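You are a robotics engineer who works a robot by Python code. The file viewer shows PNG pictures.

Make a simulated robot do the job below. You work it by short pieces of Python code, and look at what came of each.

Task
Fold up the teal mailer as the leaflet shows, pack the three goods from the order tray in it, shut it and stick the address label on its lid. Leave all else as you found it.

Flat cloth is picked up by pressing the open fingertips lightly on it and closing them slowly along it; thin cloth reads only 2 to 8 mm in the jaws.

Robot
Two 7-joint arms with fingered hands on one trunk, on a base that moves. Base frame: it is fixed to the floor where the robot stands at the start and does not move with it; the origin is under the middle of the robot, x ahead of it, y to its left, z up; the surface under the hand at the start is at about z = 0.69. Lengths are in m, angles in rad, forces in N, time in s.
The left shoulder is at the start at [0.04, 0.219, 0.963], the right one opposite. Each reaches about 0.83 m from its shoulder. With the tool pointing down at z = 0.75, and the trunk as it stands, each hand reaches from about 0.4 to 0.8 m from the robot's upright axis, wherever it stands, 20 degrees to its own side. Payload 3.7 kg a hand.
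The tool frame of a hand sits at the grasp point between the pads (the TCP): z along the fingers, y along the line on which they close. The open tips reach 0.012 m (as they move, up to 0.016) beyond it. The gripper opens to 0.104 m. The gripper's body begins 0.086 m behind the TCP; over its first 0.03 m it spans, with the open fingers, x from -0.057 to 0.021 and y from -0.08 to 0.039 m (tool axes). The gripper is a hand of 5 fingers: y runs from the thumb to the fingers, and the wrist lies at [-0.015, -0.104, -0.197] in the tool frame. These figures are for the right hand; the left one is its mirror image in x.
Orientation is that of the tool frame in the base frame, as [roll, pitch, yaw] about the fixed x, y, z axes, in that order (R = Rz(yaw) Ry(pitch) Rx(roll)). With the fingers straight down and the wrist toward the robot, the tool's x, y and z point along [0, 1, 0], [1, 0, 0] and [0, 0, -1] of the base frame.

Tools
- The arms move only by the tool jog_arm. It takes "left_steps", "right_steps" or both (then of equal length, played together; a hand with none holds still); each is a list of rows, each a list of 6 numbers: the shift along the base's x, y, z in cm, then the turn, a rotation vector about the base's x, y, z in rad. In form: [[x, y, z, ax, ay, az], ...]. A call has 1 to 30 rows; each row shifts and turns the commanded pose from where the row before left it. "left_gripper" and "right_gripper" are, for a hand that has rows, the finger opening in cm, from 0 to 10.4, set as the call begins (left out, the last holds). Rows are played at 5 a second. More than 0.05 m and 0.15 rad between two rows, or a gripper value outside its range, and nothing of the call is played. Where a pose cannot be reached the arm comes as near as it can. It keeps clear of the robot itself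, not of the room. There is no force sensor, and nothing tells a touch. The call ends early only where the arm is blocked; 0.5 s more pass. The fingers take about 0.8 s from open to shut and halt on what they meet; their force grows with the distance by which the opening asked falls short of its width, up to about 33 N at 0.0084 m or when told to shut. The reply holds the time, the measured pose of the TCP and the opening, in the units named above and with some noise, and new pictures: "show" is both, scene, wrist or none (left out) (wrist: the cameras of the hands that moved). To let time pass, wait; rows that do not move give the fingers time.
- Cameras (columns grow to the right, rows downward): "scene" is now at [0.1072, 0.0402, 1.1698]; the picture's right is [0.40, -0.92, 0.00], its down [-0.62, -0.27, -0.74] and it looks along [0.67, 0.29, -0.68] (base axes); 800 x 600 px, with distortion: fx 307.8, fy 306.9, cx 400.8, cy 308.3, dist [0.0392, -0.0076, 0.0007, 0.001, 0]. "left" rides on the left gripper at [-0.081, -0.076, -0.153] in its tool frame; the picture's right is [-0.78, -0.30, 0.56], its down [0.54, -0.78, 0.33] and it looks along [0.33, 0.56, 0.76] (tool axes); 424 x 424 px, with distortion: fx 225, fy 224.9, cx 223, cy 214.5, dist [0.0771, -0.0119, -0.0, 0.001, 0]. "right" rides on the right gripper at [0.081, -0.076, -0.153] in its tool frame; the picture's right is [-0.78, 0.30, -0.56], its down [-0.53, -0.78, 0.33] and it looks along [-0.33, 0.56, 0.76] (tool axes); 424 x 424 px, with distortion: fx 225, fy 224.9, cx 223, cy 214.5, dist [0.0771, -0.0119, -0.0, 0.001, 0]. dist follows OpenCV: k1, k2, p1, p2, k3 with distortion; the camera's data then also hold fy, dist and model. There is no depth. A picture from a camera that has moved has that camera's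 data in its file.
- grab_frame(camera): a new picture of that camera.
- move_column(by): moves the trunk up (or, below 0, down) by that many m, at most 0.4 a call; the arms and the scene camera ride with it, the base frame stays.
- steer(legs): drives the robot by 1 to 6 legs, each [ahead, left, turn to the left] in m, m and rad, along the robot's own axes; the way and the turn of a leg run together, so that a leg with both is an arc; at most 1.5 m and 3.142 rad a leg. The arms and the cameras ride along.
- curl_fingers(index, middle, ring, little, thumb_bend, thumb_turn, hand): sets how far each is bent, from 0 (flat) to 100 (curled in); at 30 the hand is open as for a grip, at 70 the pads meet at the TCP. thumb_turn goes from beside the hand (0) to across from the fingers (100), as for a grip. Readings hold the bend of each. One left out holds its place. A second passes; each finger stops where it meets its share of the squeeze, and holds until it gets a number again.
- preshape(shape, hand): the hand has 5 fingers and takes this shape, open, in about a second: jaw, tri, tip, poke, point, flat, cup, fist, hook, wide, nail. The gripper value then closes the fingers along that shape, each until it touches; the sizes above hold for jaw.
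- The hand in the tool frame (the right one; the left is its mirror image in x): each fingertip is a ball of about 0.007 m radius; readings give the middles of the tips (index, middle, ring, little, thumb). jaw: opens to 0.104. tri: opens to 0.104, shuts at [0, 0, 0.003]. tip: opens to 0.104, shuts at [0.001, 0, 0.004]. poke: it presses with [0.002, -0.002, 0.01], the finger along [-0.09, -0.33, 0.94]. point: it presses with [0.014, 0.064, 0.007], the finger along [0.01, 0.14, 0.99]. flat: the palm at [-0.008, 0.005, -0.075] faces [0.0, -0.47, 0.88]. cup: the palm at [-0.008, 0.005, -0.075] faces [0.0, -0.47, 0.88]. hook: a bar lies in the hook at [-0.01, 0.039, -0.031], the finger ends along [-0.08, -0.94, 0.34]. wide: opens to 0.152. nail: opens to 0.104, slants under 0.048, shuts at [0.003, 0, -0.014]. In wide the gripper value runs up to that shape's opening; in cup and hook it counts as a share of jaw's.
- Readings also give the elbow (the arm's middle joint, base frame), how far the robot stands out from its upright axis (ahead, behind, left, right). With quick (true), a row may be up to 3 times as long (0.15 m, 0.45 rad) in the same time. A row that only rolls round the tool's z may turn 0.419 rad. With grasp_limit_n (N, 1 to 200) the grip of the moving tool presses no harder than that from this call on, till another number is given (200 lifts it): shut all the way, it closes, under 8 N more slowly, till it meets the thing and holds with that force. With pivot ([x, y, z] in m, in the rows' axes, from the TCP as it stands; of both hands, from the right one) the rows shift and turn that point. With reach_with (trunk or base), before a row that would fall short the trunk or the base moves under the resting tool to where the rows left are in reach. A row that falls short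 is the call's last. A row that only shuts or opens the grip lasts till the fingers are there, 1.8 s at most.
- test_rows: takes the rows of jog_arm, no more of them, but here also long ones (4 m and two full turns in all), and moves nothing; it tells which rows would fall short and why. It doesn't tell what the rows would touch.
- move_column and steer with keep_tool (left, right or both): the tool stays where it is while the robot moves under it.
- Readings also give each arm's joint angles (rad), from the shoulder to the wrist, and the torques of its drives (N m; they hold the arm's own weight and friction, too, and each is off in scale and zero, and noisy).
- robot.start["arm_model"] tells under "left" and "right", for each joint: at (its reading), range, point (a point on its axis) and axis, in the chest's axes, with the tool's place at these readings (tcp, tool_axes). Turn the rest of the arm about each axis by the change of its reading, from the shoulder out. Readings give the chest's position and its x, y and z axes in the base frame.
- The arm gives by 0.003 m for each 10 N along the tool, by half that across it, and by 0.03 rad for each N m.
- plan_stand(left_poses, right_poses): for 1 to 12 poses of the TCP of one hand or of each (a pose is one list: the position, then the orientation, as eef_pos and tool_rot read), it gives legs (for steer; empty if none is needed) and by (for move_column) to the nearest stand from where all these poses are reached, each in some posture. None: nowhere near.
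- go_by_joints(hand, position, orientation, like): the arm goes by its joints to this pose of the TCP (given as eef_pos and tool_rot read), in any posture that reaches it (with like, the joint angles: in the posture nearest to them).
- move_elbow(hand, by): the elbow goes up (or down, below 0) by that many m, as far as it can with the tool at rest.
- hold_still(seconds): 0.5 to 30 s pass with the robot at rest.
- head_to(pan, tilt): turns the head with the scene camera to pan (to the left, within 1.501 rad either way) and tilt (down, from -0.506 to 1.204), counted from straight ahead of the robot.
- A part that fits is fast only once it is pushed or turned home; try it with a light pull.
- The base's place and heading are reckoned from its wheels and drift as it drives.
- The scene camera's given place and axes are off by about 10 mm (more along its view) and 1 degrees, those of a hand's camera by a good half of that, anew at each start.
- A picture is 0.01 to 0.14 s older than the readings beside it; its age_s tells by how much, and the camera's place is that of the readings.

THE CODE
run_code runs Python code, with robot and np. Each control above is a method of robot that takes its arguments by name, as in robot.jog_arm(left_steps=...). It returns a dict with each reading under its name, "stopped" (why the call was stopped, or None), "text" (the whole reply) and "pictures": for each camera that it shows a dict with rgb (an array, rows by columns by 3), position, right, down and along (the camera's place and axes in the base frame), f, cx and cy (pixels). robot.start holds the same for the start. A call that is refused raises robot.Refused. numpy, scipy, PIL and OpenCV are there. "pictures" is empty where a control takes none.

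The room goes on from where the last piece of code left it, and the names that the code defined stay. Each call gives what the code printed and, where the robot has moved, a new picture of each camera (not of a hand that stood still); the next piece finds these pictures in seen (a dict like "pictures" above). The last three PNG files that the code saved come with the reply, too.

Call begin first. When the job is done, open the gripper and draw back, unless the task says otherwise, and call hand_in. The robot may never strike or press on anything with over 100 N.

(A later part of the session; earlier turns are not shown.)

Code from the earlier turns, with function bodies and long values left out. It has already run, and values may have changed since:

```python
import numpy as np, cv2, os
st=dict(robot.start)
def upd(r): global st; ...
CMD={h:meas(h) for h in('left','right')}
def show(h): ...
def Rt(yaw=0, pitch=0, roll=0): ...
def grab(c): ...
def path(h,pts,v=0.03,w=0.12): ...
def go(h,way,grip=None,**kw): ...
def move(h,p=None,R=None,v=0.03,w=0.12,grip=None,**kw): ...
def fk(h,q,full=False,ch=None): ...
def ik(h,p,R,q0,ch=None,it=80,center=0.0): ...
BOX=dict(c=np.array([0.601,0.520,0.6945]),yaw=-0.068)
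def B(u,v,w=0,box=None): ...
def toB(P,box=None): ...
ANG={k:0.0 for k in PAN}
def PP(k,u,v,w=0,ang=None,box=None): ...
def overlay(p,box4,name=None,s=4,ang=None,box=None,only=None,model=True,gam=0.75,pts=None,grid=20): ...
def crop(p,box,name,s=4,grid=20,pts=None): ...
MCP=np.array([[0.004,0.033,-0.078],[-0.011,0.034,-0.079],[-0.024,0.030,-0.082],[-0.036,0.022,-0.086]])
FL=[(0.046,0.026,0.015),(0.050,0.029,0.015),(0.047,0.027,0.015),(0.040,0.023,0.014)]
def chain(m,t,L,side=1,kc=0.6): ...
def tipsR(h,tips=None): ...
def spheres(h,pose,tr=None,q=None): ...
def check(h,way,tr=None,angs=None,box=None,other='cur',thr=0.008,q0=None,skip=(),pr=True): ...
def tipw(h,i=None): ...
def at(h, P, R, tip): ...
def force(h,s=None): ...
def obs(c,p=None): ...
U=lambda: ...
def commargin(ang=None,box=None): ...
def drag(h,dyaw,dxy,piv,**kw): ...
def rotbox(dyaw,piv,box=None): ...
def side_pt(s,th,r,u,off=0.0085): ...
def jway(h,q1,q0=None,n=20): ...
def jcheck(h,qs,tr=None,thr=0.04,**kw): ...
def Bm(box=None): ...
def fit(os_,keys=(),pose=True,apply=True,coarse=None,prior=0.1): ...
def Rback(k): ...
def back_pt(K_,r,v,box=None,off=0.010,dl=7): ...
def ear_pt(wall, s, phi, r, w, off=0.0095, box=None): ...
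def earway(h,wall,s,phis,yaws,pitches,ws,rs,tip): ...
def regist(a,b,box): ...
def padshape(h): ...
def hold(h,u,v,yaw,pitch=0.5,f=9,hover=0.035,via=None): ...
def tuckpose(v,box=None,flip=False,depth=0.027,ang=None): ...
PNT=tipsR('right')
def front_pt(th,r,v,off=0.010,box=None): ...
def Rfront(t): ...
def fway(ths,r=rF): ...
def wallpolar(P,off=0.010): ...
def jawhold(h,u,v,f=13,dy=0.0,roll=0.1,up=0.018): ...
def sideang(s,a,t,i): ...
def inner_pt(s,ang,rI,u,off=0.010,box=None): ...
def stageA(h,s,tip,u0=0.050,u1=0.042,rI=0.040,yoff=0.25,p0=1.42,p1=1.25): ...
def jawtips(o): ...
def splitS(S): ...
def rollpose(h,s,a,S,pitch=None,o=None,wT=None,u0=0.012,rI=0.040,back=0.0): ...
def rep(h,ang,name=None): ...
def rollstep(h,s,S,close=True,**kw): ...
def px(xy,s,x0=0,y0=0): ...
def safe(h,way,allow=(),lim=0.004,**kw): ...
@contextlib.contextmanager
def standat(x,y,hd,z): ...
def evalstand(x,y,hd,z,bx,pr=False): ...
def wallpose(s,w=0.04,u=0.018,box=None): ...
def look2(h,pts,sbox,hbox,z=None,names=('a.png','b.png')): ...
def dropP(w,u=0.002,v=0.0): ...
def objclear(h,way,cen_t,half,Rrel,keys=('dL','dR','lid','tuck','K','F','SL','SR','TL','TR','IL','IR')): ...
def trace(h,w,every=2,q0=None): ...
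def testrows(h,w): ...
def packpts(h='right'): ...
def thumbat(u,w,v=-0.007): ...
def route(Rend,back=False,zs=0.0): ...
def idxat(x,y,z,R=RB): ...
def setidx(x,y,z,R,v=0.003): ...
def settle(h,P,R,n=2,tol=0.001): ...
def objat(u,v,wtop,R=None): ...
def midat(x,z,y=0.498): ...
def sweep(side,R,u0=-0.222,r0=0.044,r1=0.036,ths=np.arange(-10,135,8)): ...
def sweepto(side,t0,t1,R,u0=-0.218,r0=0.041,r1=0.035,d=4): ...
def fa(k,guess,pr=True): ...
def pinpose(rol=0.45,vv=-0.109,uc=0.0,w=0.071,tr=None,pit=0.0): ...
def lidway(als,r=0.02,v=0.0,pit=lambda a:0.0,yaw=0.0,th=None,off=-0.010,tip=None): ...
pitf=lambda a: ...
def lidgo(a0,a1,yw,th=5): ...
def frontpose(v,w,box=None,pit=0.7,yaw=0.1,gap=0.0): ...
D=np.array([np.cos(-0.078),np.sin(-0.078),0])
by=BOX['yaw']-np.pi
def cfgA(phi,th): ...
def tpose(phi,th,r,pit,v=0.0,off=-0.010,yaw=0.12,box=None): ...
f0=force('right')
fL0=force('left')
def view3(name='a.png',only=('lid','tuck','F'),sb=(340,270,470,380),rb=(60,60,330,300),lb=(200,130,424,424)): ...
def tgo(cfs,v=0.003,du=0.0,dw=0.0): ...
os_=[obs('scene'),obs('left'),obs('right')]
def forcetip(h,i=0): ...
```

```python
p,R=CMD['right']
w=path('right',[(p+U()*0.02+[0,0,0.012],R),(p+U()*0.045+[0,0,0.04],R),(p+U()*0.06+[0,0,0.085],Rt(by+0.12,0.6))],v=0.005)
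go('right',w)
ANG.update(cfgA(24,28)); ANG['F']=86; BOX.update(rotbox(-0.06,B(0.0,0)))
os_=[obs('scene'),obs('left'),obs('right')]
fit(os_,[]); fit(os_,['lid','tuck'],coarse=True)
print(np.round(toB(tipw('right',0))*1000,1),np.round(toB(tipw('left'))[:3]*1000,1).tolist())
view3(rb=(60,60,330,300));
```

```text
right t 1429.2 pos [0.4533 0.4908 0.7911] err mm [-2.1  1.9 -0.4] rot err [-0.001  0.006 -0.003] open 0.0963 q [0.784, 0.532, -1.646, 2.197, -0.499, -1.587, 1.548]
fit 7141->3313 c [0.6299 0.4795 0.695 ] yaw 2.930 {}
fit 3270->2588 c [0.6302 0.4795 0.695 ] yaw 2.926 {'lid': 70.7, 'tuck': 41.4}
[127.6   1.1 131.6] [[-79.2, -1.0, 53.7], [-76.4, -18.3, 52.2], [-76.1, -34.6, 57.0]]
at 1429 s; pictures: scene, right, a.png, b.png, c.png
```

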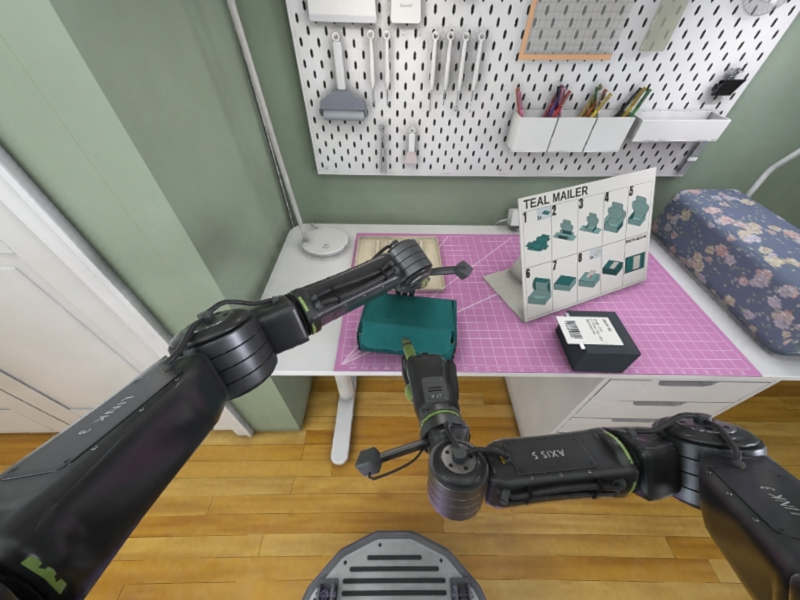

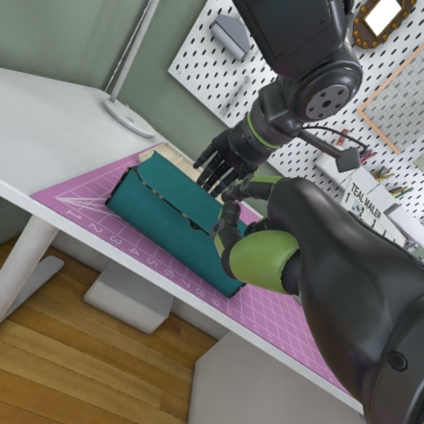

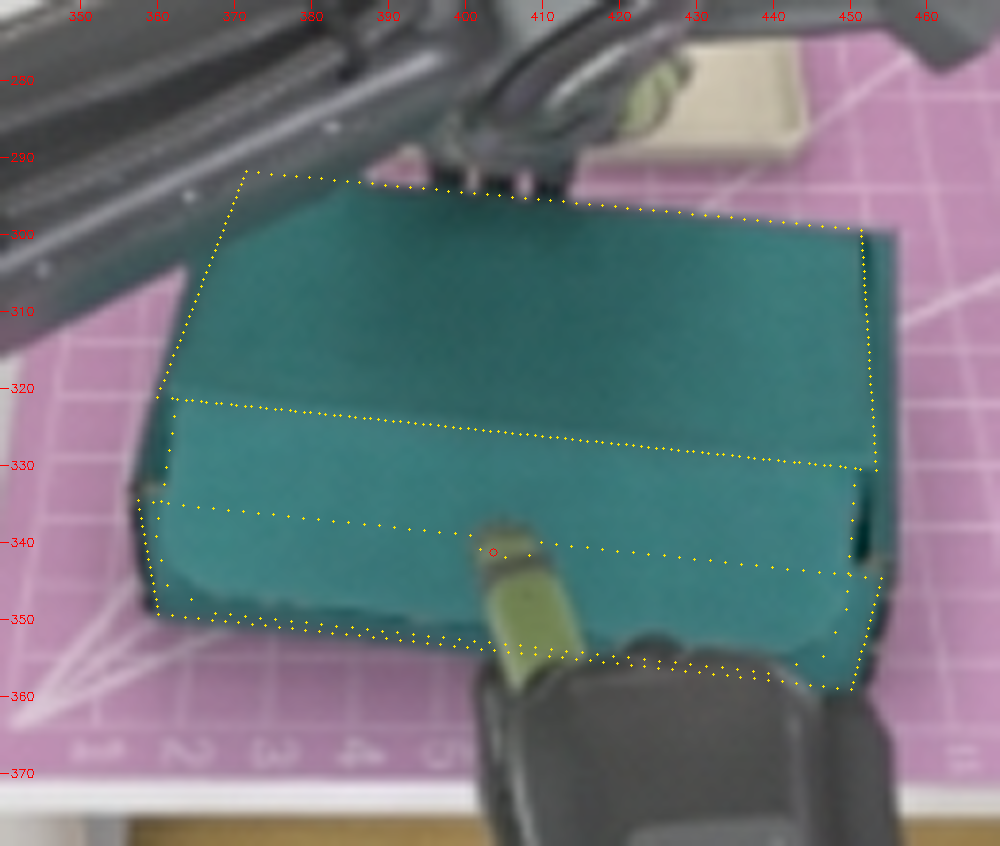

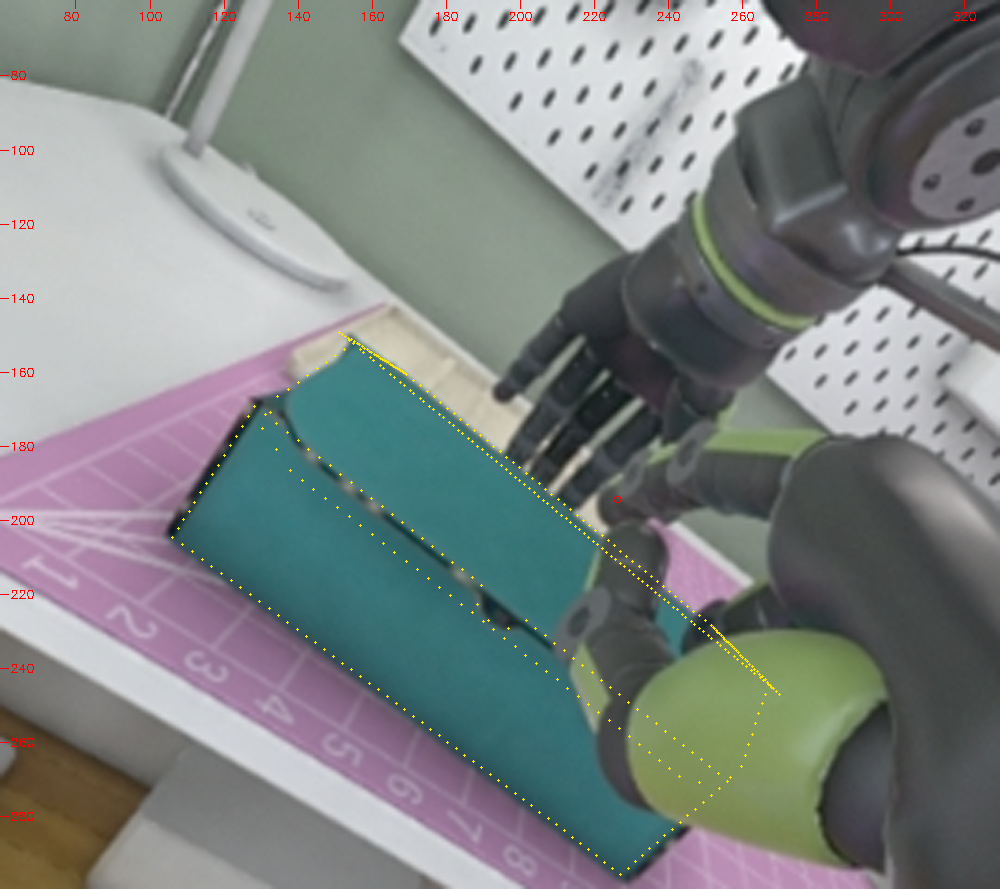

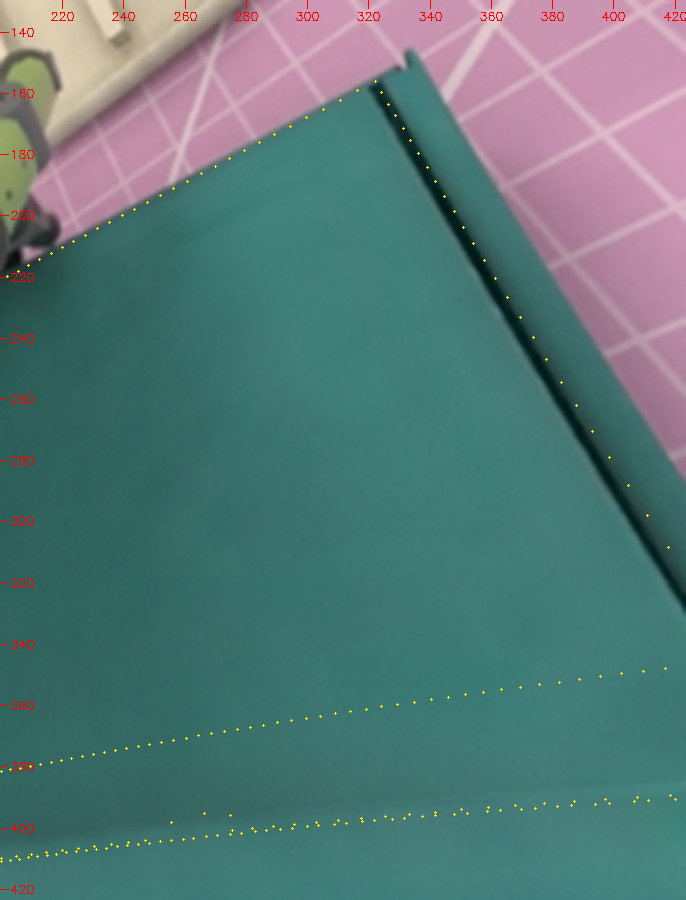

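```python
ANG['tuck']=36
Rq=Rt(0.15,0.85)
P0=B(0.0672+0.003+0.007+0.001+0.008,0.085,0.022)
wr=path('right',[at('right',B(0.16,0.05,0.10),Rt(0.1,0.7),PNT[0]),at('right',B(0.15,0.085,0.03),Rq,PNT[0]),at('right',P0,Rq,PNT[0])],v=0.012,w=0.07)
safe('right',wr,thr=0.02); trace('right',wr,4)
go('right',wr)
move('right',CMD['right'][0]+D*0.026,v=0.003,pr=False)
BOX.update(rotbox(0.15,B(-0.03,-0.04)))
os_=[obs('scene'),obs('left'),obs('right')]
fit(os_,[],coarse=True)
print(np.round(toB(tipw('right',0))*1000,1),np.round(toB(tipw('left'))[:3]*1000,1).tolist())
overlay(os_[0]['p'],(340,270,470,380),'a.png',s=7,only=['lid','tuck','F'],grid=10);
```

```text
right n 20 margin 0.30 ikerr 0.0000 {'idxT~F': (9, 19), 'idx~F': (17, 19), 'idxT~desk': (18, 19), 'idxT~eFL': (19, 19)}
0 [0.449 0.482 0.785] [ 0.72  0.57 -1.62  2.2  -0.57 -1.53  1.53] m0.31 e0.000
4 [0.423 0.453 0.76 ] [ 0.48  0.72 -1.52  2.2  -0.83 -1.31  1.57] m0.31 e0.000
8 [0.42  0.432 0.725] [ 0.31  0.78 -1.42  2.07 -1.06 -1.13  1.73] m0.44 e0.000
12 [0.425 0.413 0.687] [ 0.21  0.77 -1.35  1.88 -1.31 -1.02  1.97] m0.64 e0.000
16 [0.458 0.402 0.673] [ 0.22  0.73 -1.26  1.75 -1.37 -0.92  2.06] m0.76 e0.000
19 [0.489 0.395 0.669] [ 0.25  0.7  -1.21  1.67 -1.37 -0.83  2.09] m0.84 e0.000
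right t 1433.6 pos [0.4897 0.3965 0.6676] err mm [ 0.8  1.5 -1.7] rot err [-0.006  0.     0.004] open 0.0963 q [0.693, 0.712, -1.834, 1.669, -1.133, -1.176, 2.222]
fit 5982->3237 c [0.6361 0.4787 0.695 ] yaw 3.008 {}
[76.8 76.6 20.7] [[-71.1, 2.6, 55.5], [-70.7, -13.5, 53.8], [-70.3, -30.2, 59.1]]
at 1436 s; pictures: scene, right, a.png
```

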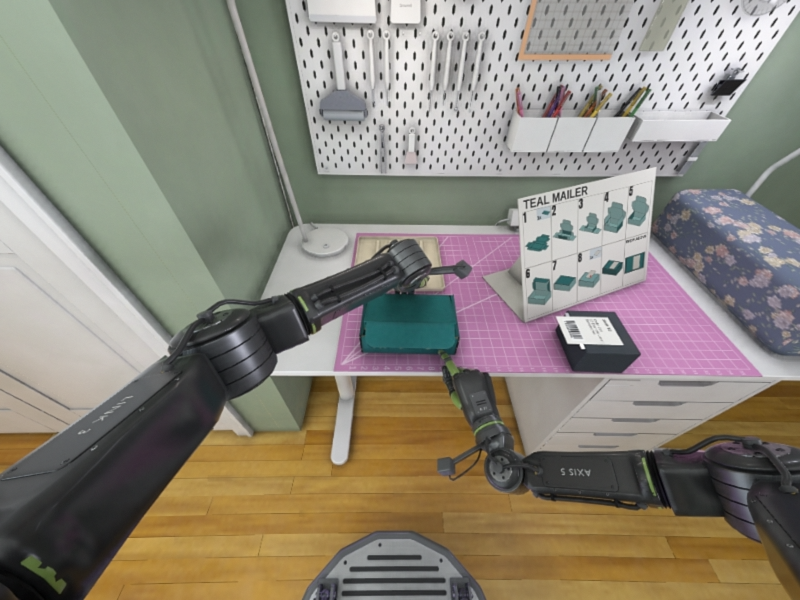

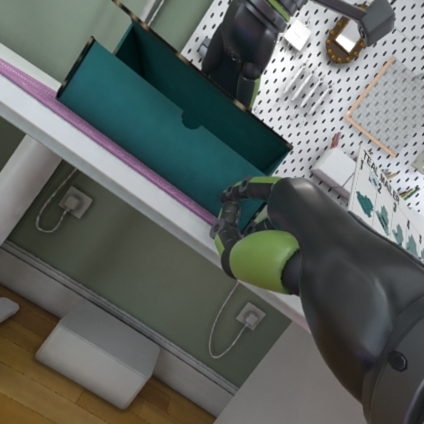

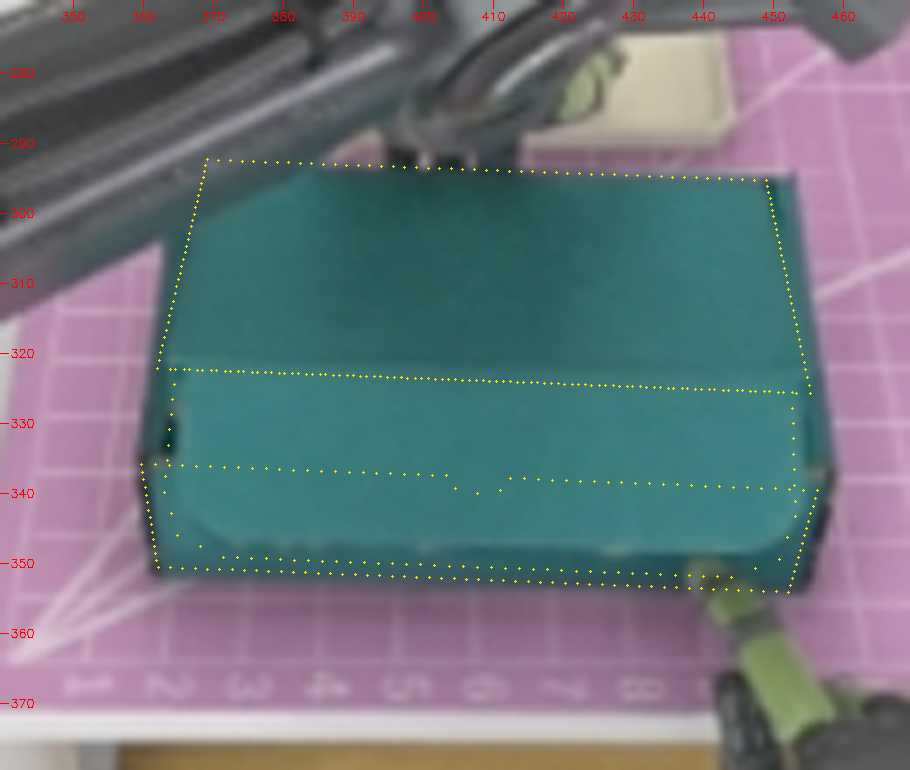

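```python
move('right',CMD['right'][0]+D*0.009,v=0.003,pr=False)
move('right',CMD['right'][0]-D*0.06+[0,0,0.005],v=0.01,pr=False)
move('left',CMD['left'][0]+D*0.008,v=0.004,pr=False)
BOX.update(rotbox(0.09,B(-0.07,-0.0)))
ANG.update(cfgA(17,31))
os_=[obs('scene'),obs('left')]
fit(os_,[],coarse=True); fit(os_,['lid'])
by=BOX['yaw']-np.pi
RB=Rt(by+0.02,-0.08,0); trL=tipsR('left'); print(trL.round(4).tolist())
Bk=at('left',B(-0.0785,0.0,0.050),RB,trL[1])
go('left',safe('left',path('left',[(Bk[0]-U()*0.004,RB)],v=0.005),thr=0.012,lim=0.002),pr=False)
settle('left',Bk[0]+U()*0.003,RB)
os_=[obs('scene'),obs('left')]
fit(os_,['lid'])
print(np.round(toB(tipw('left'))[:3]*1000,1).tolist())
overlay(os_[0]['p'],(340,270,470,380),'a.png',s=7,only=['lid','tuck','F'],grid=10)
overlay(grab('right'),(30,20,330,260),'b.png',s=3.3,only=['lid','tuck','F']);
```

```text
fit 5045->2435 c [0.6224 0.4736 0.695 ] yaw 3.094 {}
fit 2421->2329 c [0.6229 0.4739 0.695 ] yaw 3.086 {'lid': 70.2}
[[0.0063, 0.0574, 0.0026], [-0.0109, 0.0586, 0.0037], [-0.0269, 0.06, -0.0005], [-0.0509, 0.0695, -0.0285], [0.0401, 0.0573, -0.0476]]
left n 4 margin 0.36 ikerr 0.0000 {'idxT~K': (10, 3), 'midT~K': (10, 3), 'ringT~K': (12, 3)}
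fit 2994->2700 c [0.6229 0.473  0.695 ] yaw 3.081 {'lid': 69.9}
[[-75.2, 17.3, 51.4], [-74.8, -0.5, 50.6], [-76.2, -16.5, 54.7]]
at 1442 s; pictures: scene, right, left, a.png, b.png
```

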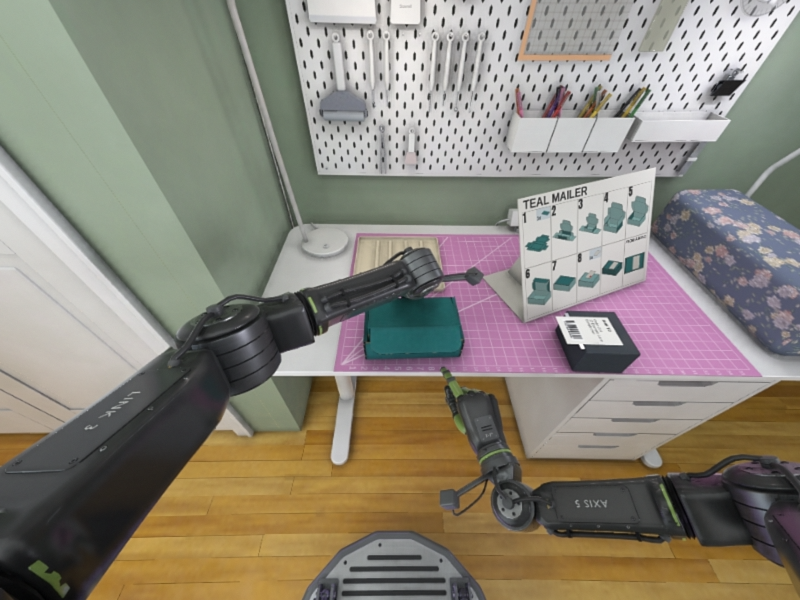

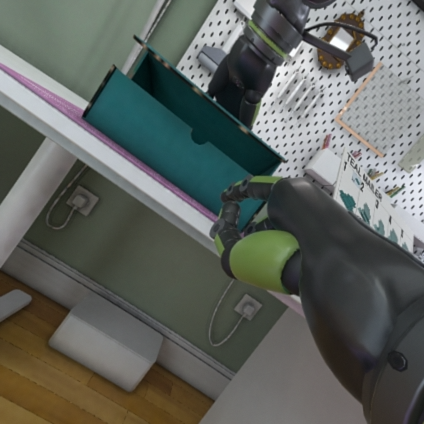

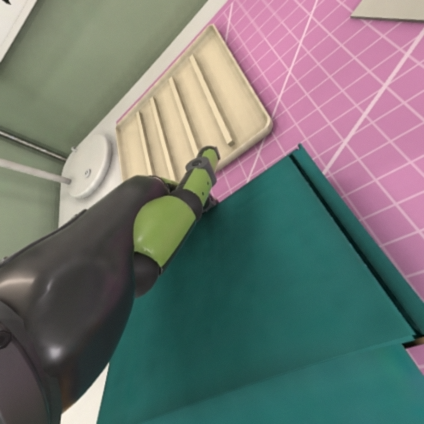

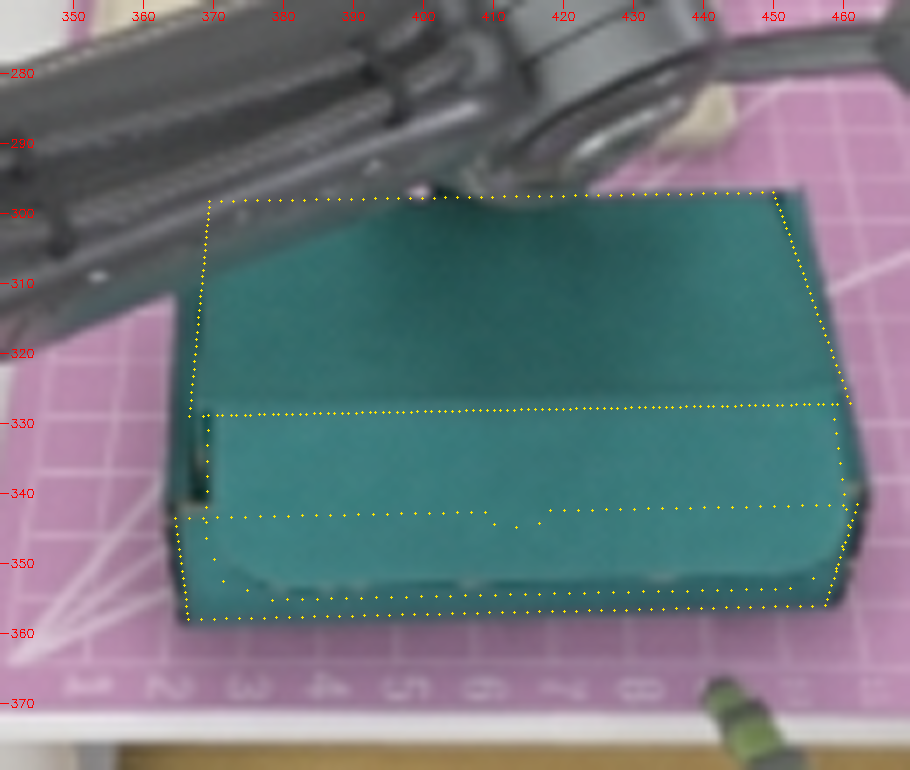

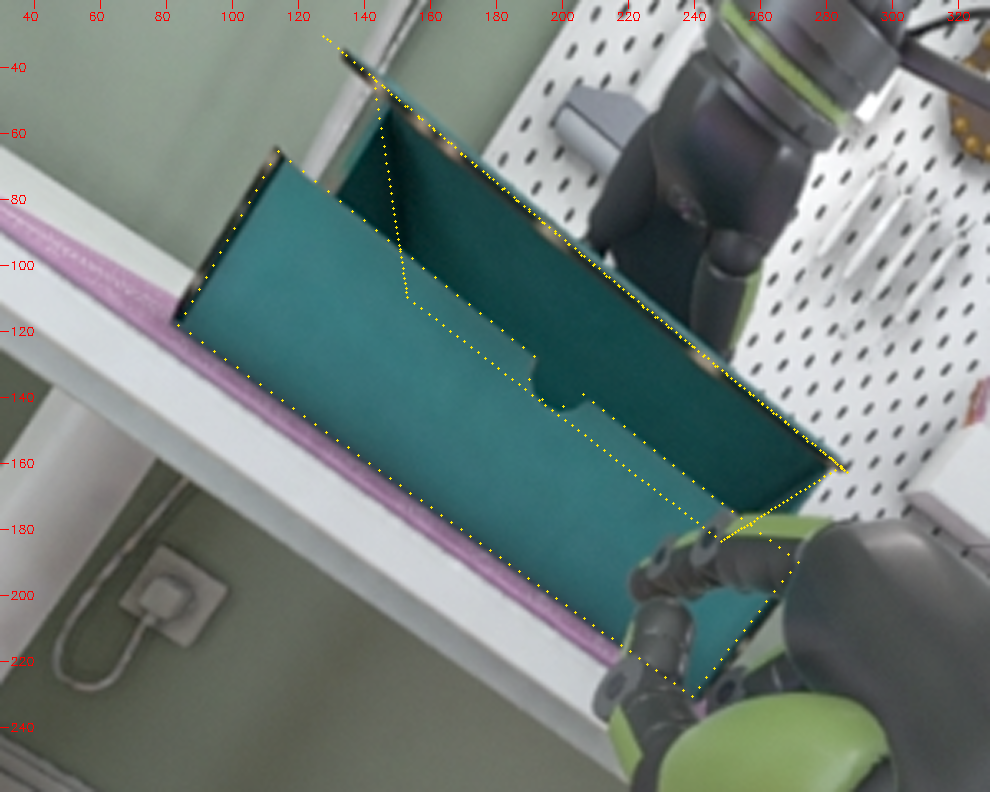

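```python
move('right',np.array([0.40,0.43,0.72]),Rt(0.1,0.6),v=0.012,pr=False)
padshape('right'); upd(robot.curl_fingers(index=26,middle=29,ring=27,little=45,hand='right')); upd(robot.hold_still(seconds=0.6))
T=[]
for k in range(4):
    upd(robot.hold_still(seconds=0.5)); T.append(tipsR('right'))
trR=np.mean(T,0); print(trR.round(4).tolist())
for i in range(4): print(i,np.round(chain(MCP[i],trR[i],FL[i])[:,1:]*1000).tolist())
ANG['F']=89; ANG['K']=92; ANG.update(cfgA(16.5,33))
os_=[obs('scene'),obs('left')]
fit(os_,['lid','K'])
p=grab('right'); crop(p,(190,120,320,260),'a.png',s=7,grid=20)
```

```text
[[0.0071, 0.0633, 0.0004], [-0.0111, 0.061, 0.0034], [-0.0278, 0.0627, -0.0006], [-0.0483, 0.0402, -0.0119], [0.0413, 0.0555, -0.0467]]
Traceback (most recent call last):
  File "code219", line 7, in <module>
    for i in range(4): print(i,np.round(chain(MCP[i],trR[i],FL[i])[:,1:]*1000).tolist())
                                        ~~~~~~~~~~~~~~~~~~~~~~~~~~^^^^^^
TypeError: list indices must be integers or slices, not tuple
at 1452 s; pictures: scene, right
```

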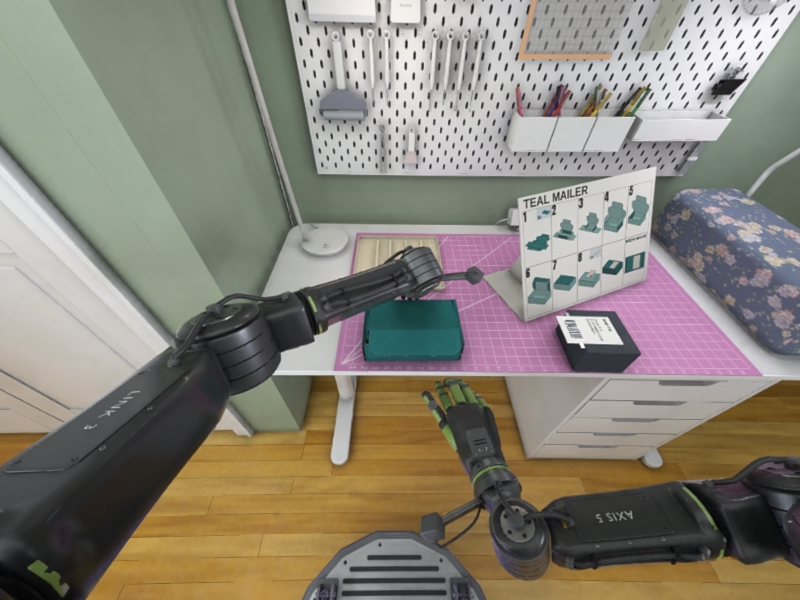

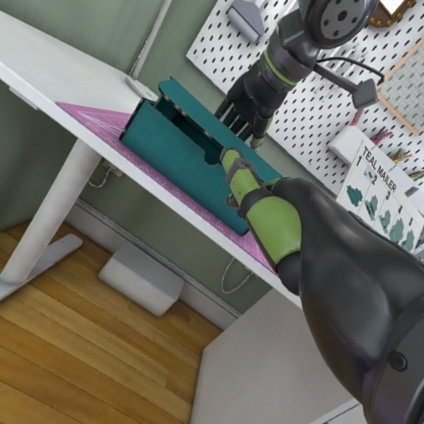

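```python
for i in range(4): print(i,np.round(np.array(chain(MCP[i],trR[i],FL[i]))[:,1:]*1000).tolist())
ANG['F']=89; ANG['K']=92; ANG.update(cfgA(16.5,33))
os_=[obs('scene'),obs('left')]
fit(os_,['lid'],coarse=True)
print(np.round(toB(tipw('left'))[:3]*1000,1).tolist()); show('left')
overlay(os_[0]['p'],(340,270,470,380),'a.png',s=7,only=['lid','tuck','F'],grid=10)
upd(robot.hold_still(seconds=4))
os_=[obs('scene'),obs('left')]
fit(os_,['lid'])
overlay(os_[1]['p'],(150,120,424,424),'b.png',s=3,only=['lid','tuck','F','SL'],pts=tipw('left'));
```

```text
0 [[33.0, -78.0], [59.0, -40.0], [64.0, -15.0], [63.0, 0.0]]
1 [[34.0, -79.0], [66.0, -40.0], [66.0, -11.0], [61.0, 3.0]]
2 [[30.0, -82.0], [54.0, -41.0], [61.0, -15.0], [63.0, -1.0]]
3 [[22.0, -86.0], [31.0, -48.0], [37.0, -25.0], [40.0, -12.0]]
fit 4051->2345 c [0.6129 0.4744 0.695 ] yaw 3.059 {'lid': 71.8}
[[-85.6, 16.2, 52.0], [-84.9, -1.6, 50.6], [-85.9, -17.7, 54.7]]
left t 1451.7 pos [0.6391 0.4603 0.7538] err mm [-0.7 -0.6  0.4] rot err [ 0.004 -0.002 -0.003] open 0.0456 q [1.19, -0.021, -1.405, 0.976, 0.646, -1.227, 1.143]
fit 2334->2338 c [0.6131 0.4744 0.695 ] yaw 3.058 {'lid': 71.7}
at 1456 s; pictures: scene, a.png, b.png
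```

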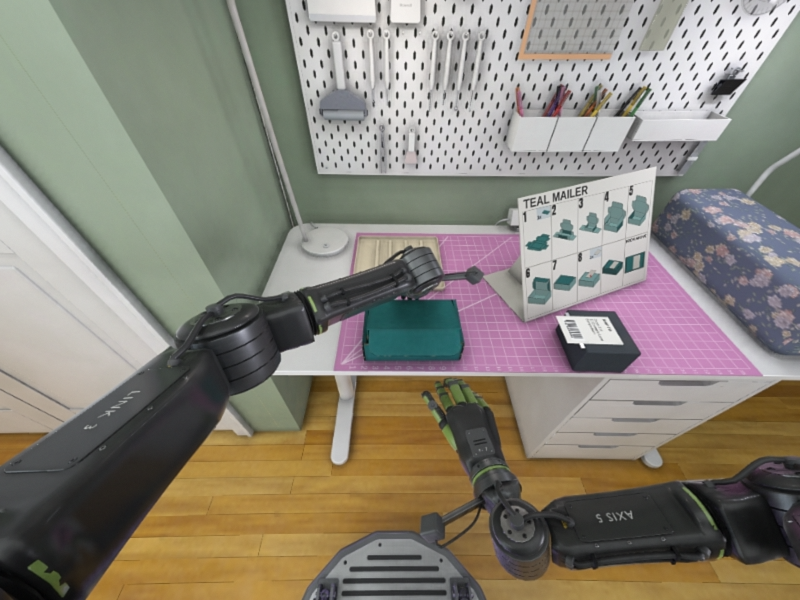

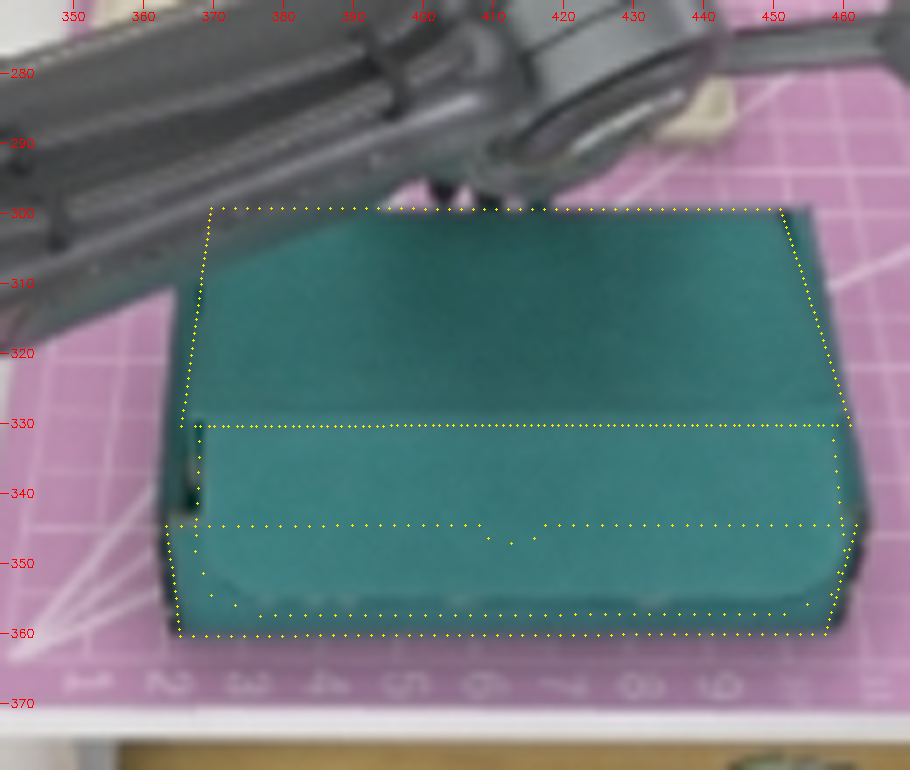

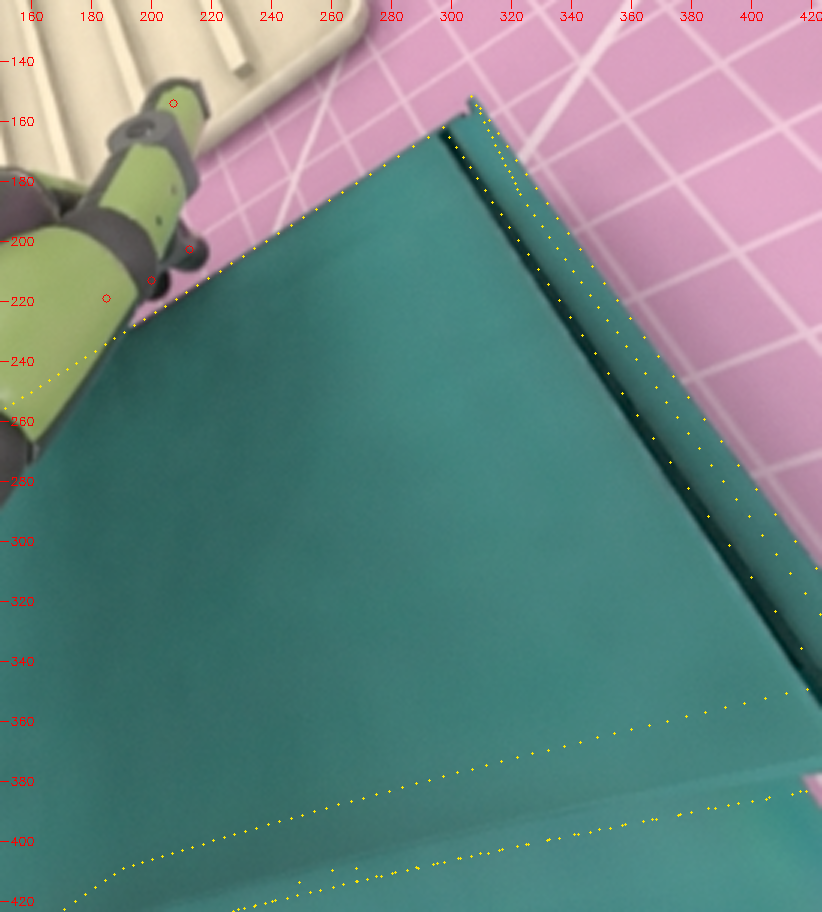

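```python
by=BOX['yaw']-np.pi
TIPM=np.array([-0.0105,0.0625,0.0012])
def Pc(phi,th): return toB(PP('tuck',-0.3165,0,-0.003,cfgA(phi,th)))
def face(phi,th,r): return toB(PP('tuck',-0.2605-r,0,-0.010,cfgA(phi,th)))
def padp(b,pit=0.22,yaw=0.0,v=0.0): return at('right',B(b[0],v,b[2]),Rt(BOX['yaw']-np.pi+yaw,pit),TIPM)
cf1=[(18,32),(10,34),(4,38),(2.5,44),(2.5,50)]
cf2=[(2.5,50),(3.5,55),(6,63),(10,73),(15,81),(21,88),(27,94),(30,100)]
pts=[face(a,b,0.047) for a,b in cf1]+[Pc(a,b)+[0.007,0,-0.003] for a,b in cf2]
for c,p in zip(cf1+cf2,pts): print(c,np.round(p*1000,1))
wT=[padp(p) for p in pts]; aT=[cfgA(*c) for c in cf1+cf2]
RB=Rt(by+0.02,-0.08,0); Bk=at('left',B(-0.0775,0.0,0.050),RB,trL[1])
qB,e=ik('left',*Bk,np.array(st['left_joint angles']),it=40,center=0.1); oB=spheres('left',Bk,trL,qB)
up=padp(pts[0]+[0.002,0,0.012]); pre=padp(np.array([0.15,0,0.115]),pit=0.35)
wr=path('right',[pre,up],v=0.012,w=0.06)
res,q0=check('right',wr,tr=trR,thr=0.025,other=oB); trace('right',wr,3)
check('right',wT,tr=trR,angs=aT,other=oB,q0=q0,thr=0.02,skip=('dL','dR')); trace('right',wT,2,q0=q0)
testrows('right',wr+wT)
```

```text
(18, 32) [106.2  -0.  102.1]
(10, 34) [109.6  -0.   76.3]
(4, 38) [108.8   0.   54.8]
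(2.5, 44) [106.2  -0.   45.8]
(2.5, 50) [103.5  -0.   41.5]
(2.5, 50) [111.4  -0.   27.1]
(3.5, 55) [108.5  -0.   26.7]
(6, 63) [103.8  -0.   29. ]
(10, 73) [97.7 -0.  34.7]
(15, 81) [92.6  0.  44.3]
(21, 88) [87.6 -0.  56.8]
(27, 94) [82.1 -0.  69.2]
(30, 100) [76.1 -0.  73.9]
right n 13 margin 0.22 ikerr 0.0000 {'midT~tuck': (17, 12), 'idxT~tuck': (20, 12), 'ringT~tuck': (21, 12), 'palm~OTHER': (24, 12)}
0 [0.401 0.438 0.728] [ 0.62  0.76 -1.74  2.21 -0.73 -1.39  1.69] m0.31 e0.000
3 [0.402 0.462 0.751] [ 0.51  0.65 -1.52  2.27 -0.58 -1.49  1.46] m0.24 e0.000
6 [0.404 0.486 0.774] [ 0.42  0.48 -1.33  2.29 -0.49 -1.63  1.25] m0.22 e0.000
9 [0.415 0.501 0.791] [ 0.36  0.32 -1.14  2.27 -0.43 -1.71  1.05] m0.25 e0.000
12 [0.445 0.499 0.797] [ 0.37  0.23 -0.96  2.19 -0.28 -1.71  0.9 ] m0.30 e0.000
right n 13 margin 0.34 ikerr 0.0000 {'idxT~tuck': (-1, 5), 'midT~tuck': (-1, 0), 'ringT~tuck': (0, 5), 'mid~tuck': (3, 12), 'idxT~F': (6, 12), 'idx~tuck': (7, 12), 'ringT~F': (7, 12), 'midT~F': (7, 12), 'ring~tuck': (10, 12), 'mid~F': (13, 10), 'idx~F': (15, 10), 'ring~F': (18, 10), 'litT~tuck': (18, 0)}
0 [0.447 0.499 0.785] [ 0.34  0.23 -0.95  2.17 -0.3  -1.66  0.9 ] m0.34 e0.000
2 [0.445 0.499 0.737] [ 0.25  0.25 -0.96  2.08 -0.36 -1.51  0.95] m0.44 e0.000
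4 [0.45  0.499 0.724] [ 0.22  0.25 -0.94  2.03 -0.38 -1.45  0.94] m0.48 e0.000
6 [0.445 0.499 0.709] [ 0.19  0.25 -0.94  2.01 -0.41 -1.41  0.96] m0.51 e0.000
8 [0.456 0.498 0.717] [ 0.2   0.23 -0.91  2.   -0.39 -1.41  0.92] m0.51 e0.000
10 [0.466 0.497 0.739] [ 0.24  0.2  -0.87  2.02 -0.35 -1.46  0.87] m0.49 e0.000
12 [0.477 0.496 0.756] [ 0.27  0.17 -0.84  2.03 -0.33 -1.5   0.82] m0.48 e0.000
every row is in reach
at 1456 s; pictures: scene
```

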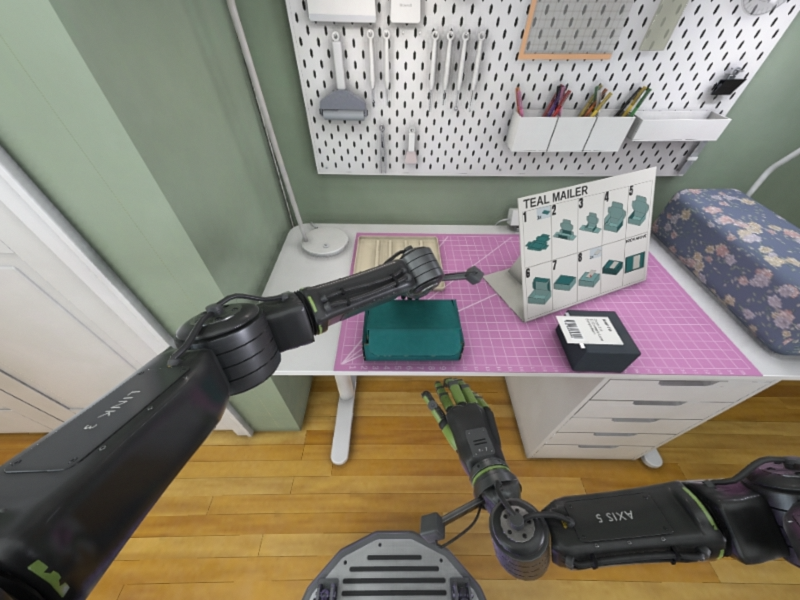

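```python
go('left',path('left',[Bk],v=0.003),pr=False)
go('right',wr)
os_=[obs('scene'),obs('left')]
fit(os_,['lid'])
print(np.round(toB(tipw('left'))[:3]*1000,1).tolist())
f0=forcetip('right',1); fL0=forcetip('left',1)
def pgo(bs,du=0.0,dw=0.0,v=0.003,pit=0.22,vv=0.0):
    for b in bs:
        b=np.array(b,float); go('right',path('right',[padp(b+[du,0,dw],pit,v=vv)],v=v,w=0.03),pr=False)
        print('tgt',np.round(b[[0,2]]*1000,1),'tips',np.round(toB(tipw('right'))[:3][:,[0,2]]*1000).tolist(),'dF',np.round(forcetip('right',1)-f0,1),'L',np.round(forcetip('left',1)-fL0,1),np.round(toB(tipw('left'))[:3,0]*1000))
pgo(pts[:3],v=0.005); pgo(pts[3:5],du=-0.001,dw=-0.001)
ANG.update(cfgA(2.5,48)); view3(rb=(60,40,330,280));
```

```text
right t 1460.0 pos [0.4431 0.5024 0.7955] err mm [-2.   3.4 -1.1] rot err [-0.002 -0.    -0.   ] open 0.045 q [0.813, 0.408, -1.389, 2.192, 0.019, -1.777, 1.401]
fit 2760->2786 c [0.614  0.4742 0.695 ] yaw 3.072 {'lid': 40.2}
[[-77.1, 20.8, 52.0], [-77.0, 3.0, 50.6], [-78.7, -13.0, 54.7]]
tgt [106.2 102.1] tips [[107.0, 99.0], [109.0, 96.0], [108.0, 100.0]] dF [0.8 0.  0.8] L [-1.6  0.3  1.3] [-77. -77. -79.]
tgt [109.6  76.3] tips [[111.0, 77.0], [111.0, 74.0], [111.0, 78.0]] dF [ 0.5 -0.7  0.1] L [-1.2  0.   0.7] [-77. -77. -79.]
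tgt [108.8  54.8] tips [[109.0, 52.0], [111.0, 47.0], [110.0, 53.0]] dF [ 1.1 -1.3 -0.1] L [-1.8  0.2  0.8] [-77. -77. -79.]
tgt [106.2  45.8] tips [[106.0, 44.0], [111.0, 37.0], [105.0, 46.0]] dF [ 4.1 -0.6 -1.4] L [-2.1 -0.   1. ] [-77. -77. -79.]
tgt [103.5  41.5] tips [[104.0, 40.0], [111.0, 32.0], [103.0, 41.0]] dF [ 2.5 -1.6 -0.8] L [-2.6 -0.8 -1. ] [-73. -76. -78.]
at 1467 s; pictures: scene, right, left, a.png, b.png, c.png
```

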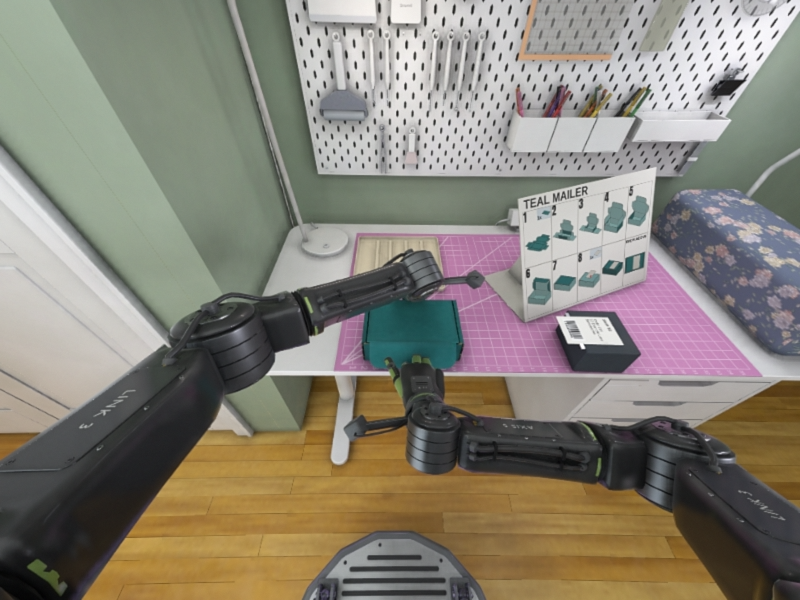

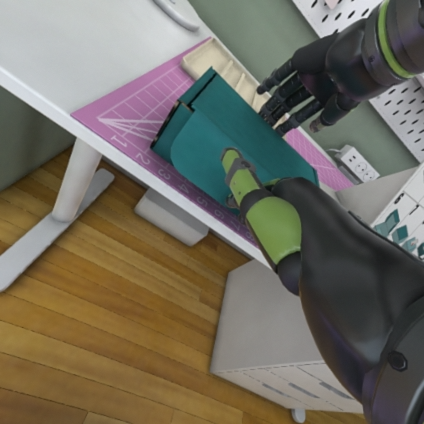

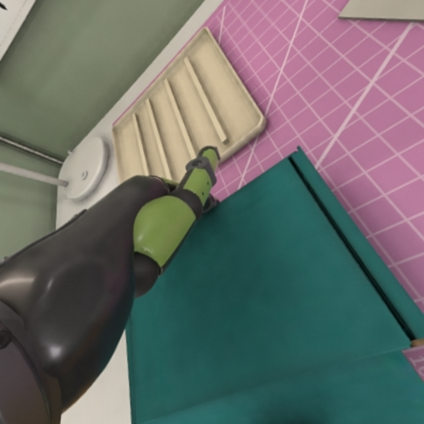

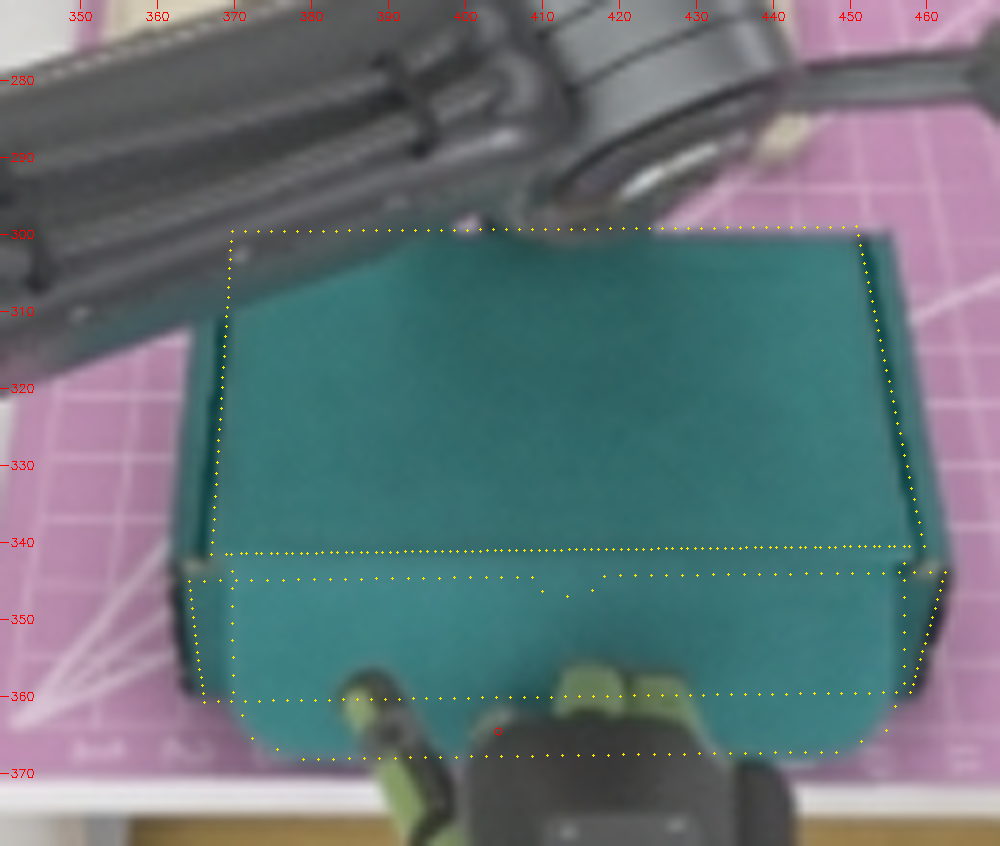

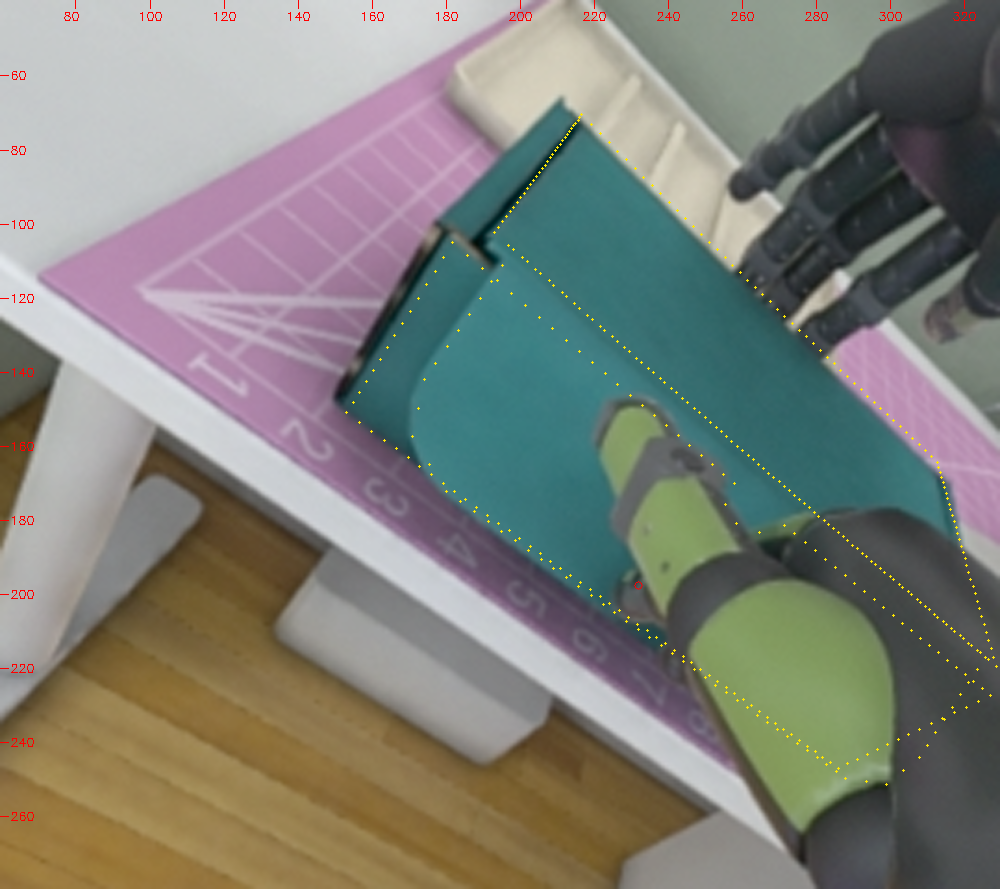

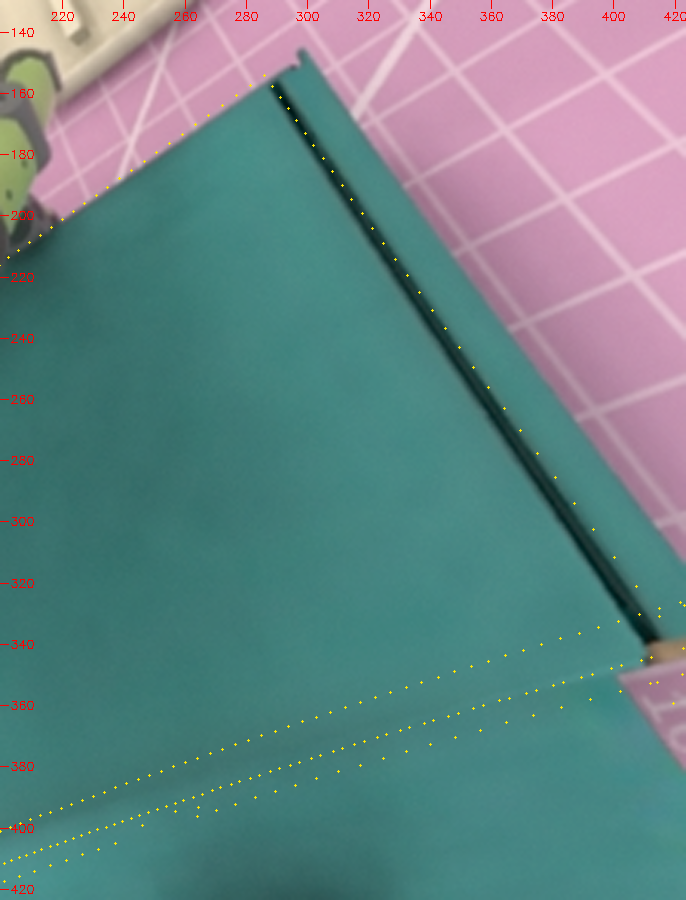

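```python
pgo([(0.1055,0,0.033),(0.1075,0,0.026),(0.1065,0,0.022),(0.103,0,0.022),(0.099,0,0.0245)],v=0.002)
ANG.update(cfgA(5,58)); view3(rb=(60,40,330,280));
```

```text
tgt [105.5  33. ] tips [[106.0, 31.0], [107.0, 28.0], [106.0, 34.0]] dF [ 4.1  0.4 -1.7] L [-3. -0.  1.] [-78. -76. -78.]
tgt [107.5  26. ] tips [[109.0, 26.0], [109.0, 22.0], [109.0, 27.0]] dF [ 4.6 -0.7 -2.1] L [-3.3  0.3  1.6] [-79. -76. -78.]
tgt [106.5  22. ] tips [[110.0, 22.0], [108.0, 21.0], [108.0, 26.0]] dF [ 5.5  0.7 -0.9] L [-3.  -0.2 -0.6] [-77. -77. -79.]
tgt [103.  22.] tips [[106.0, 20.0], [106.0, 17.0], [106.0, 22.0]] dF [ 4.4 -0.6  1.6] L [-7.   0.9  0.7] [-75. -77. -76.]
tgt [99.  24.5] tips [[102.0, 23.0], [101.0, 19.0], [101.0, 25.0]] dF [ 5.2 -0.6  1. ] L [-5.1  0.6 -0.9] [-75. -75. -75.]
at 1474 s; pictures: scene, right, a.png, b.png, c.png
```

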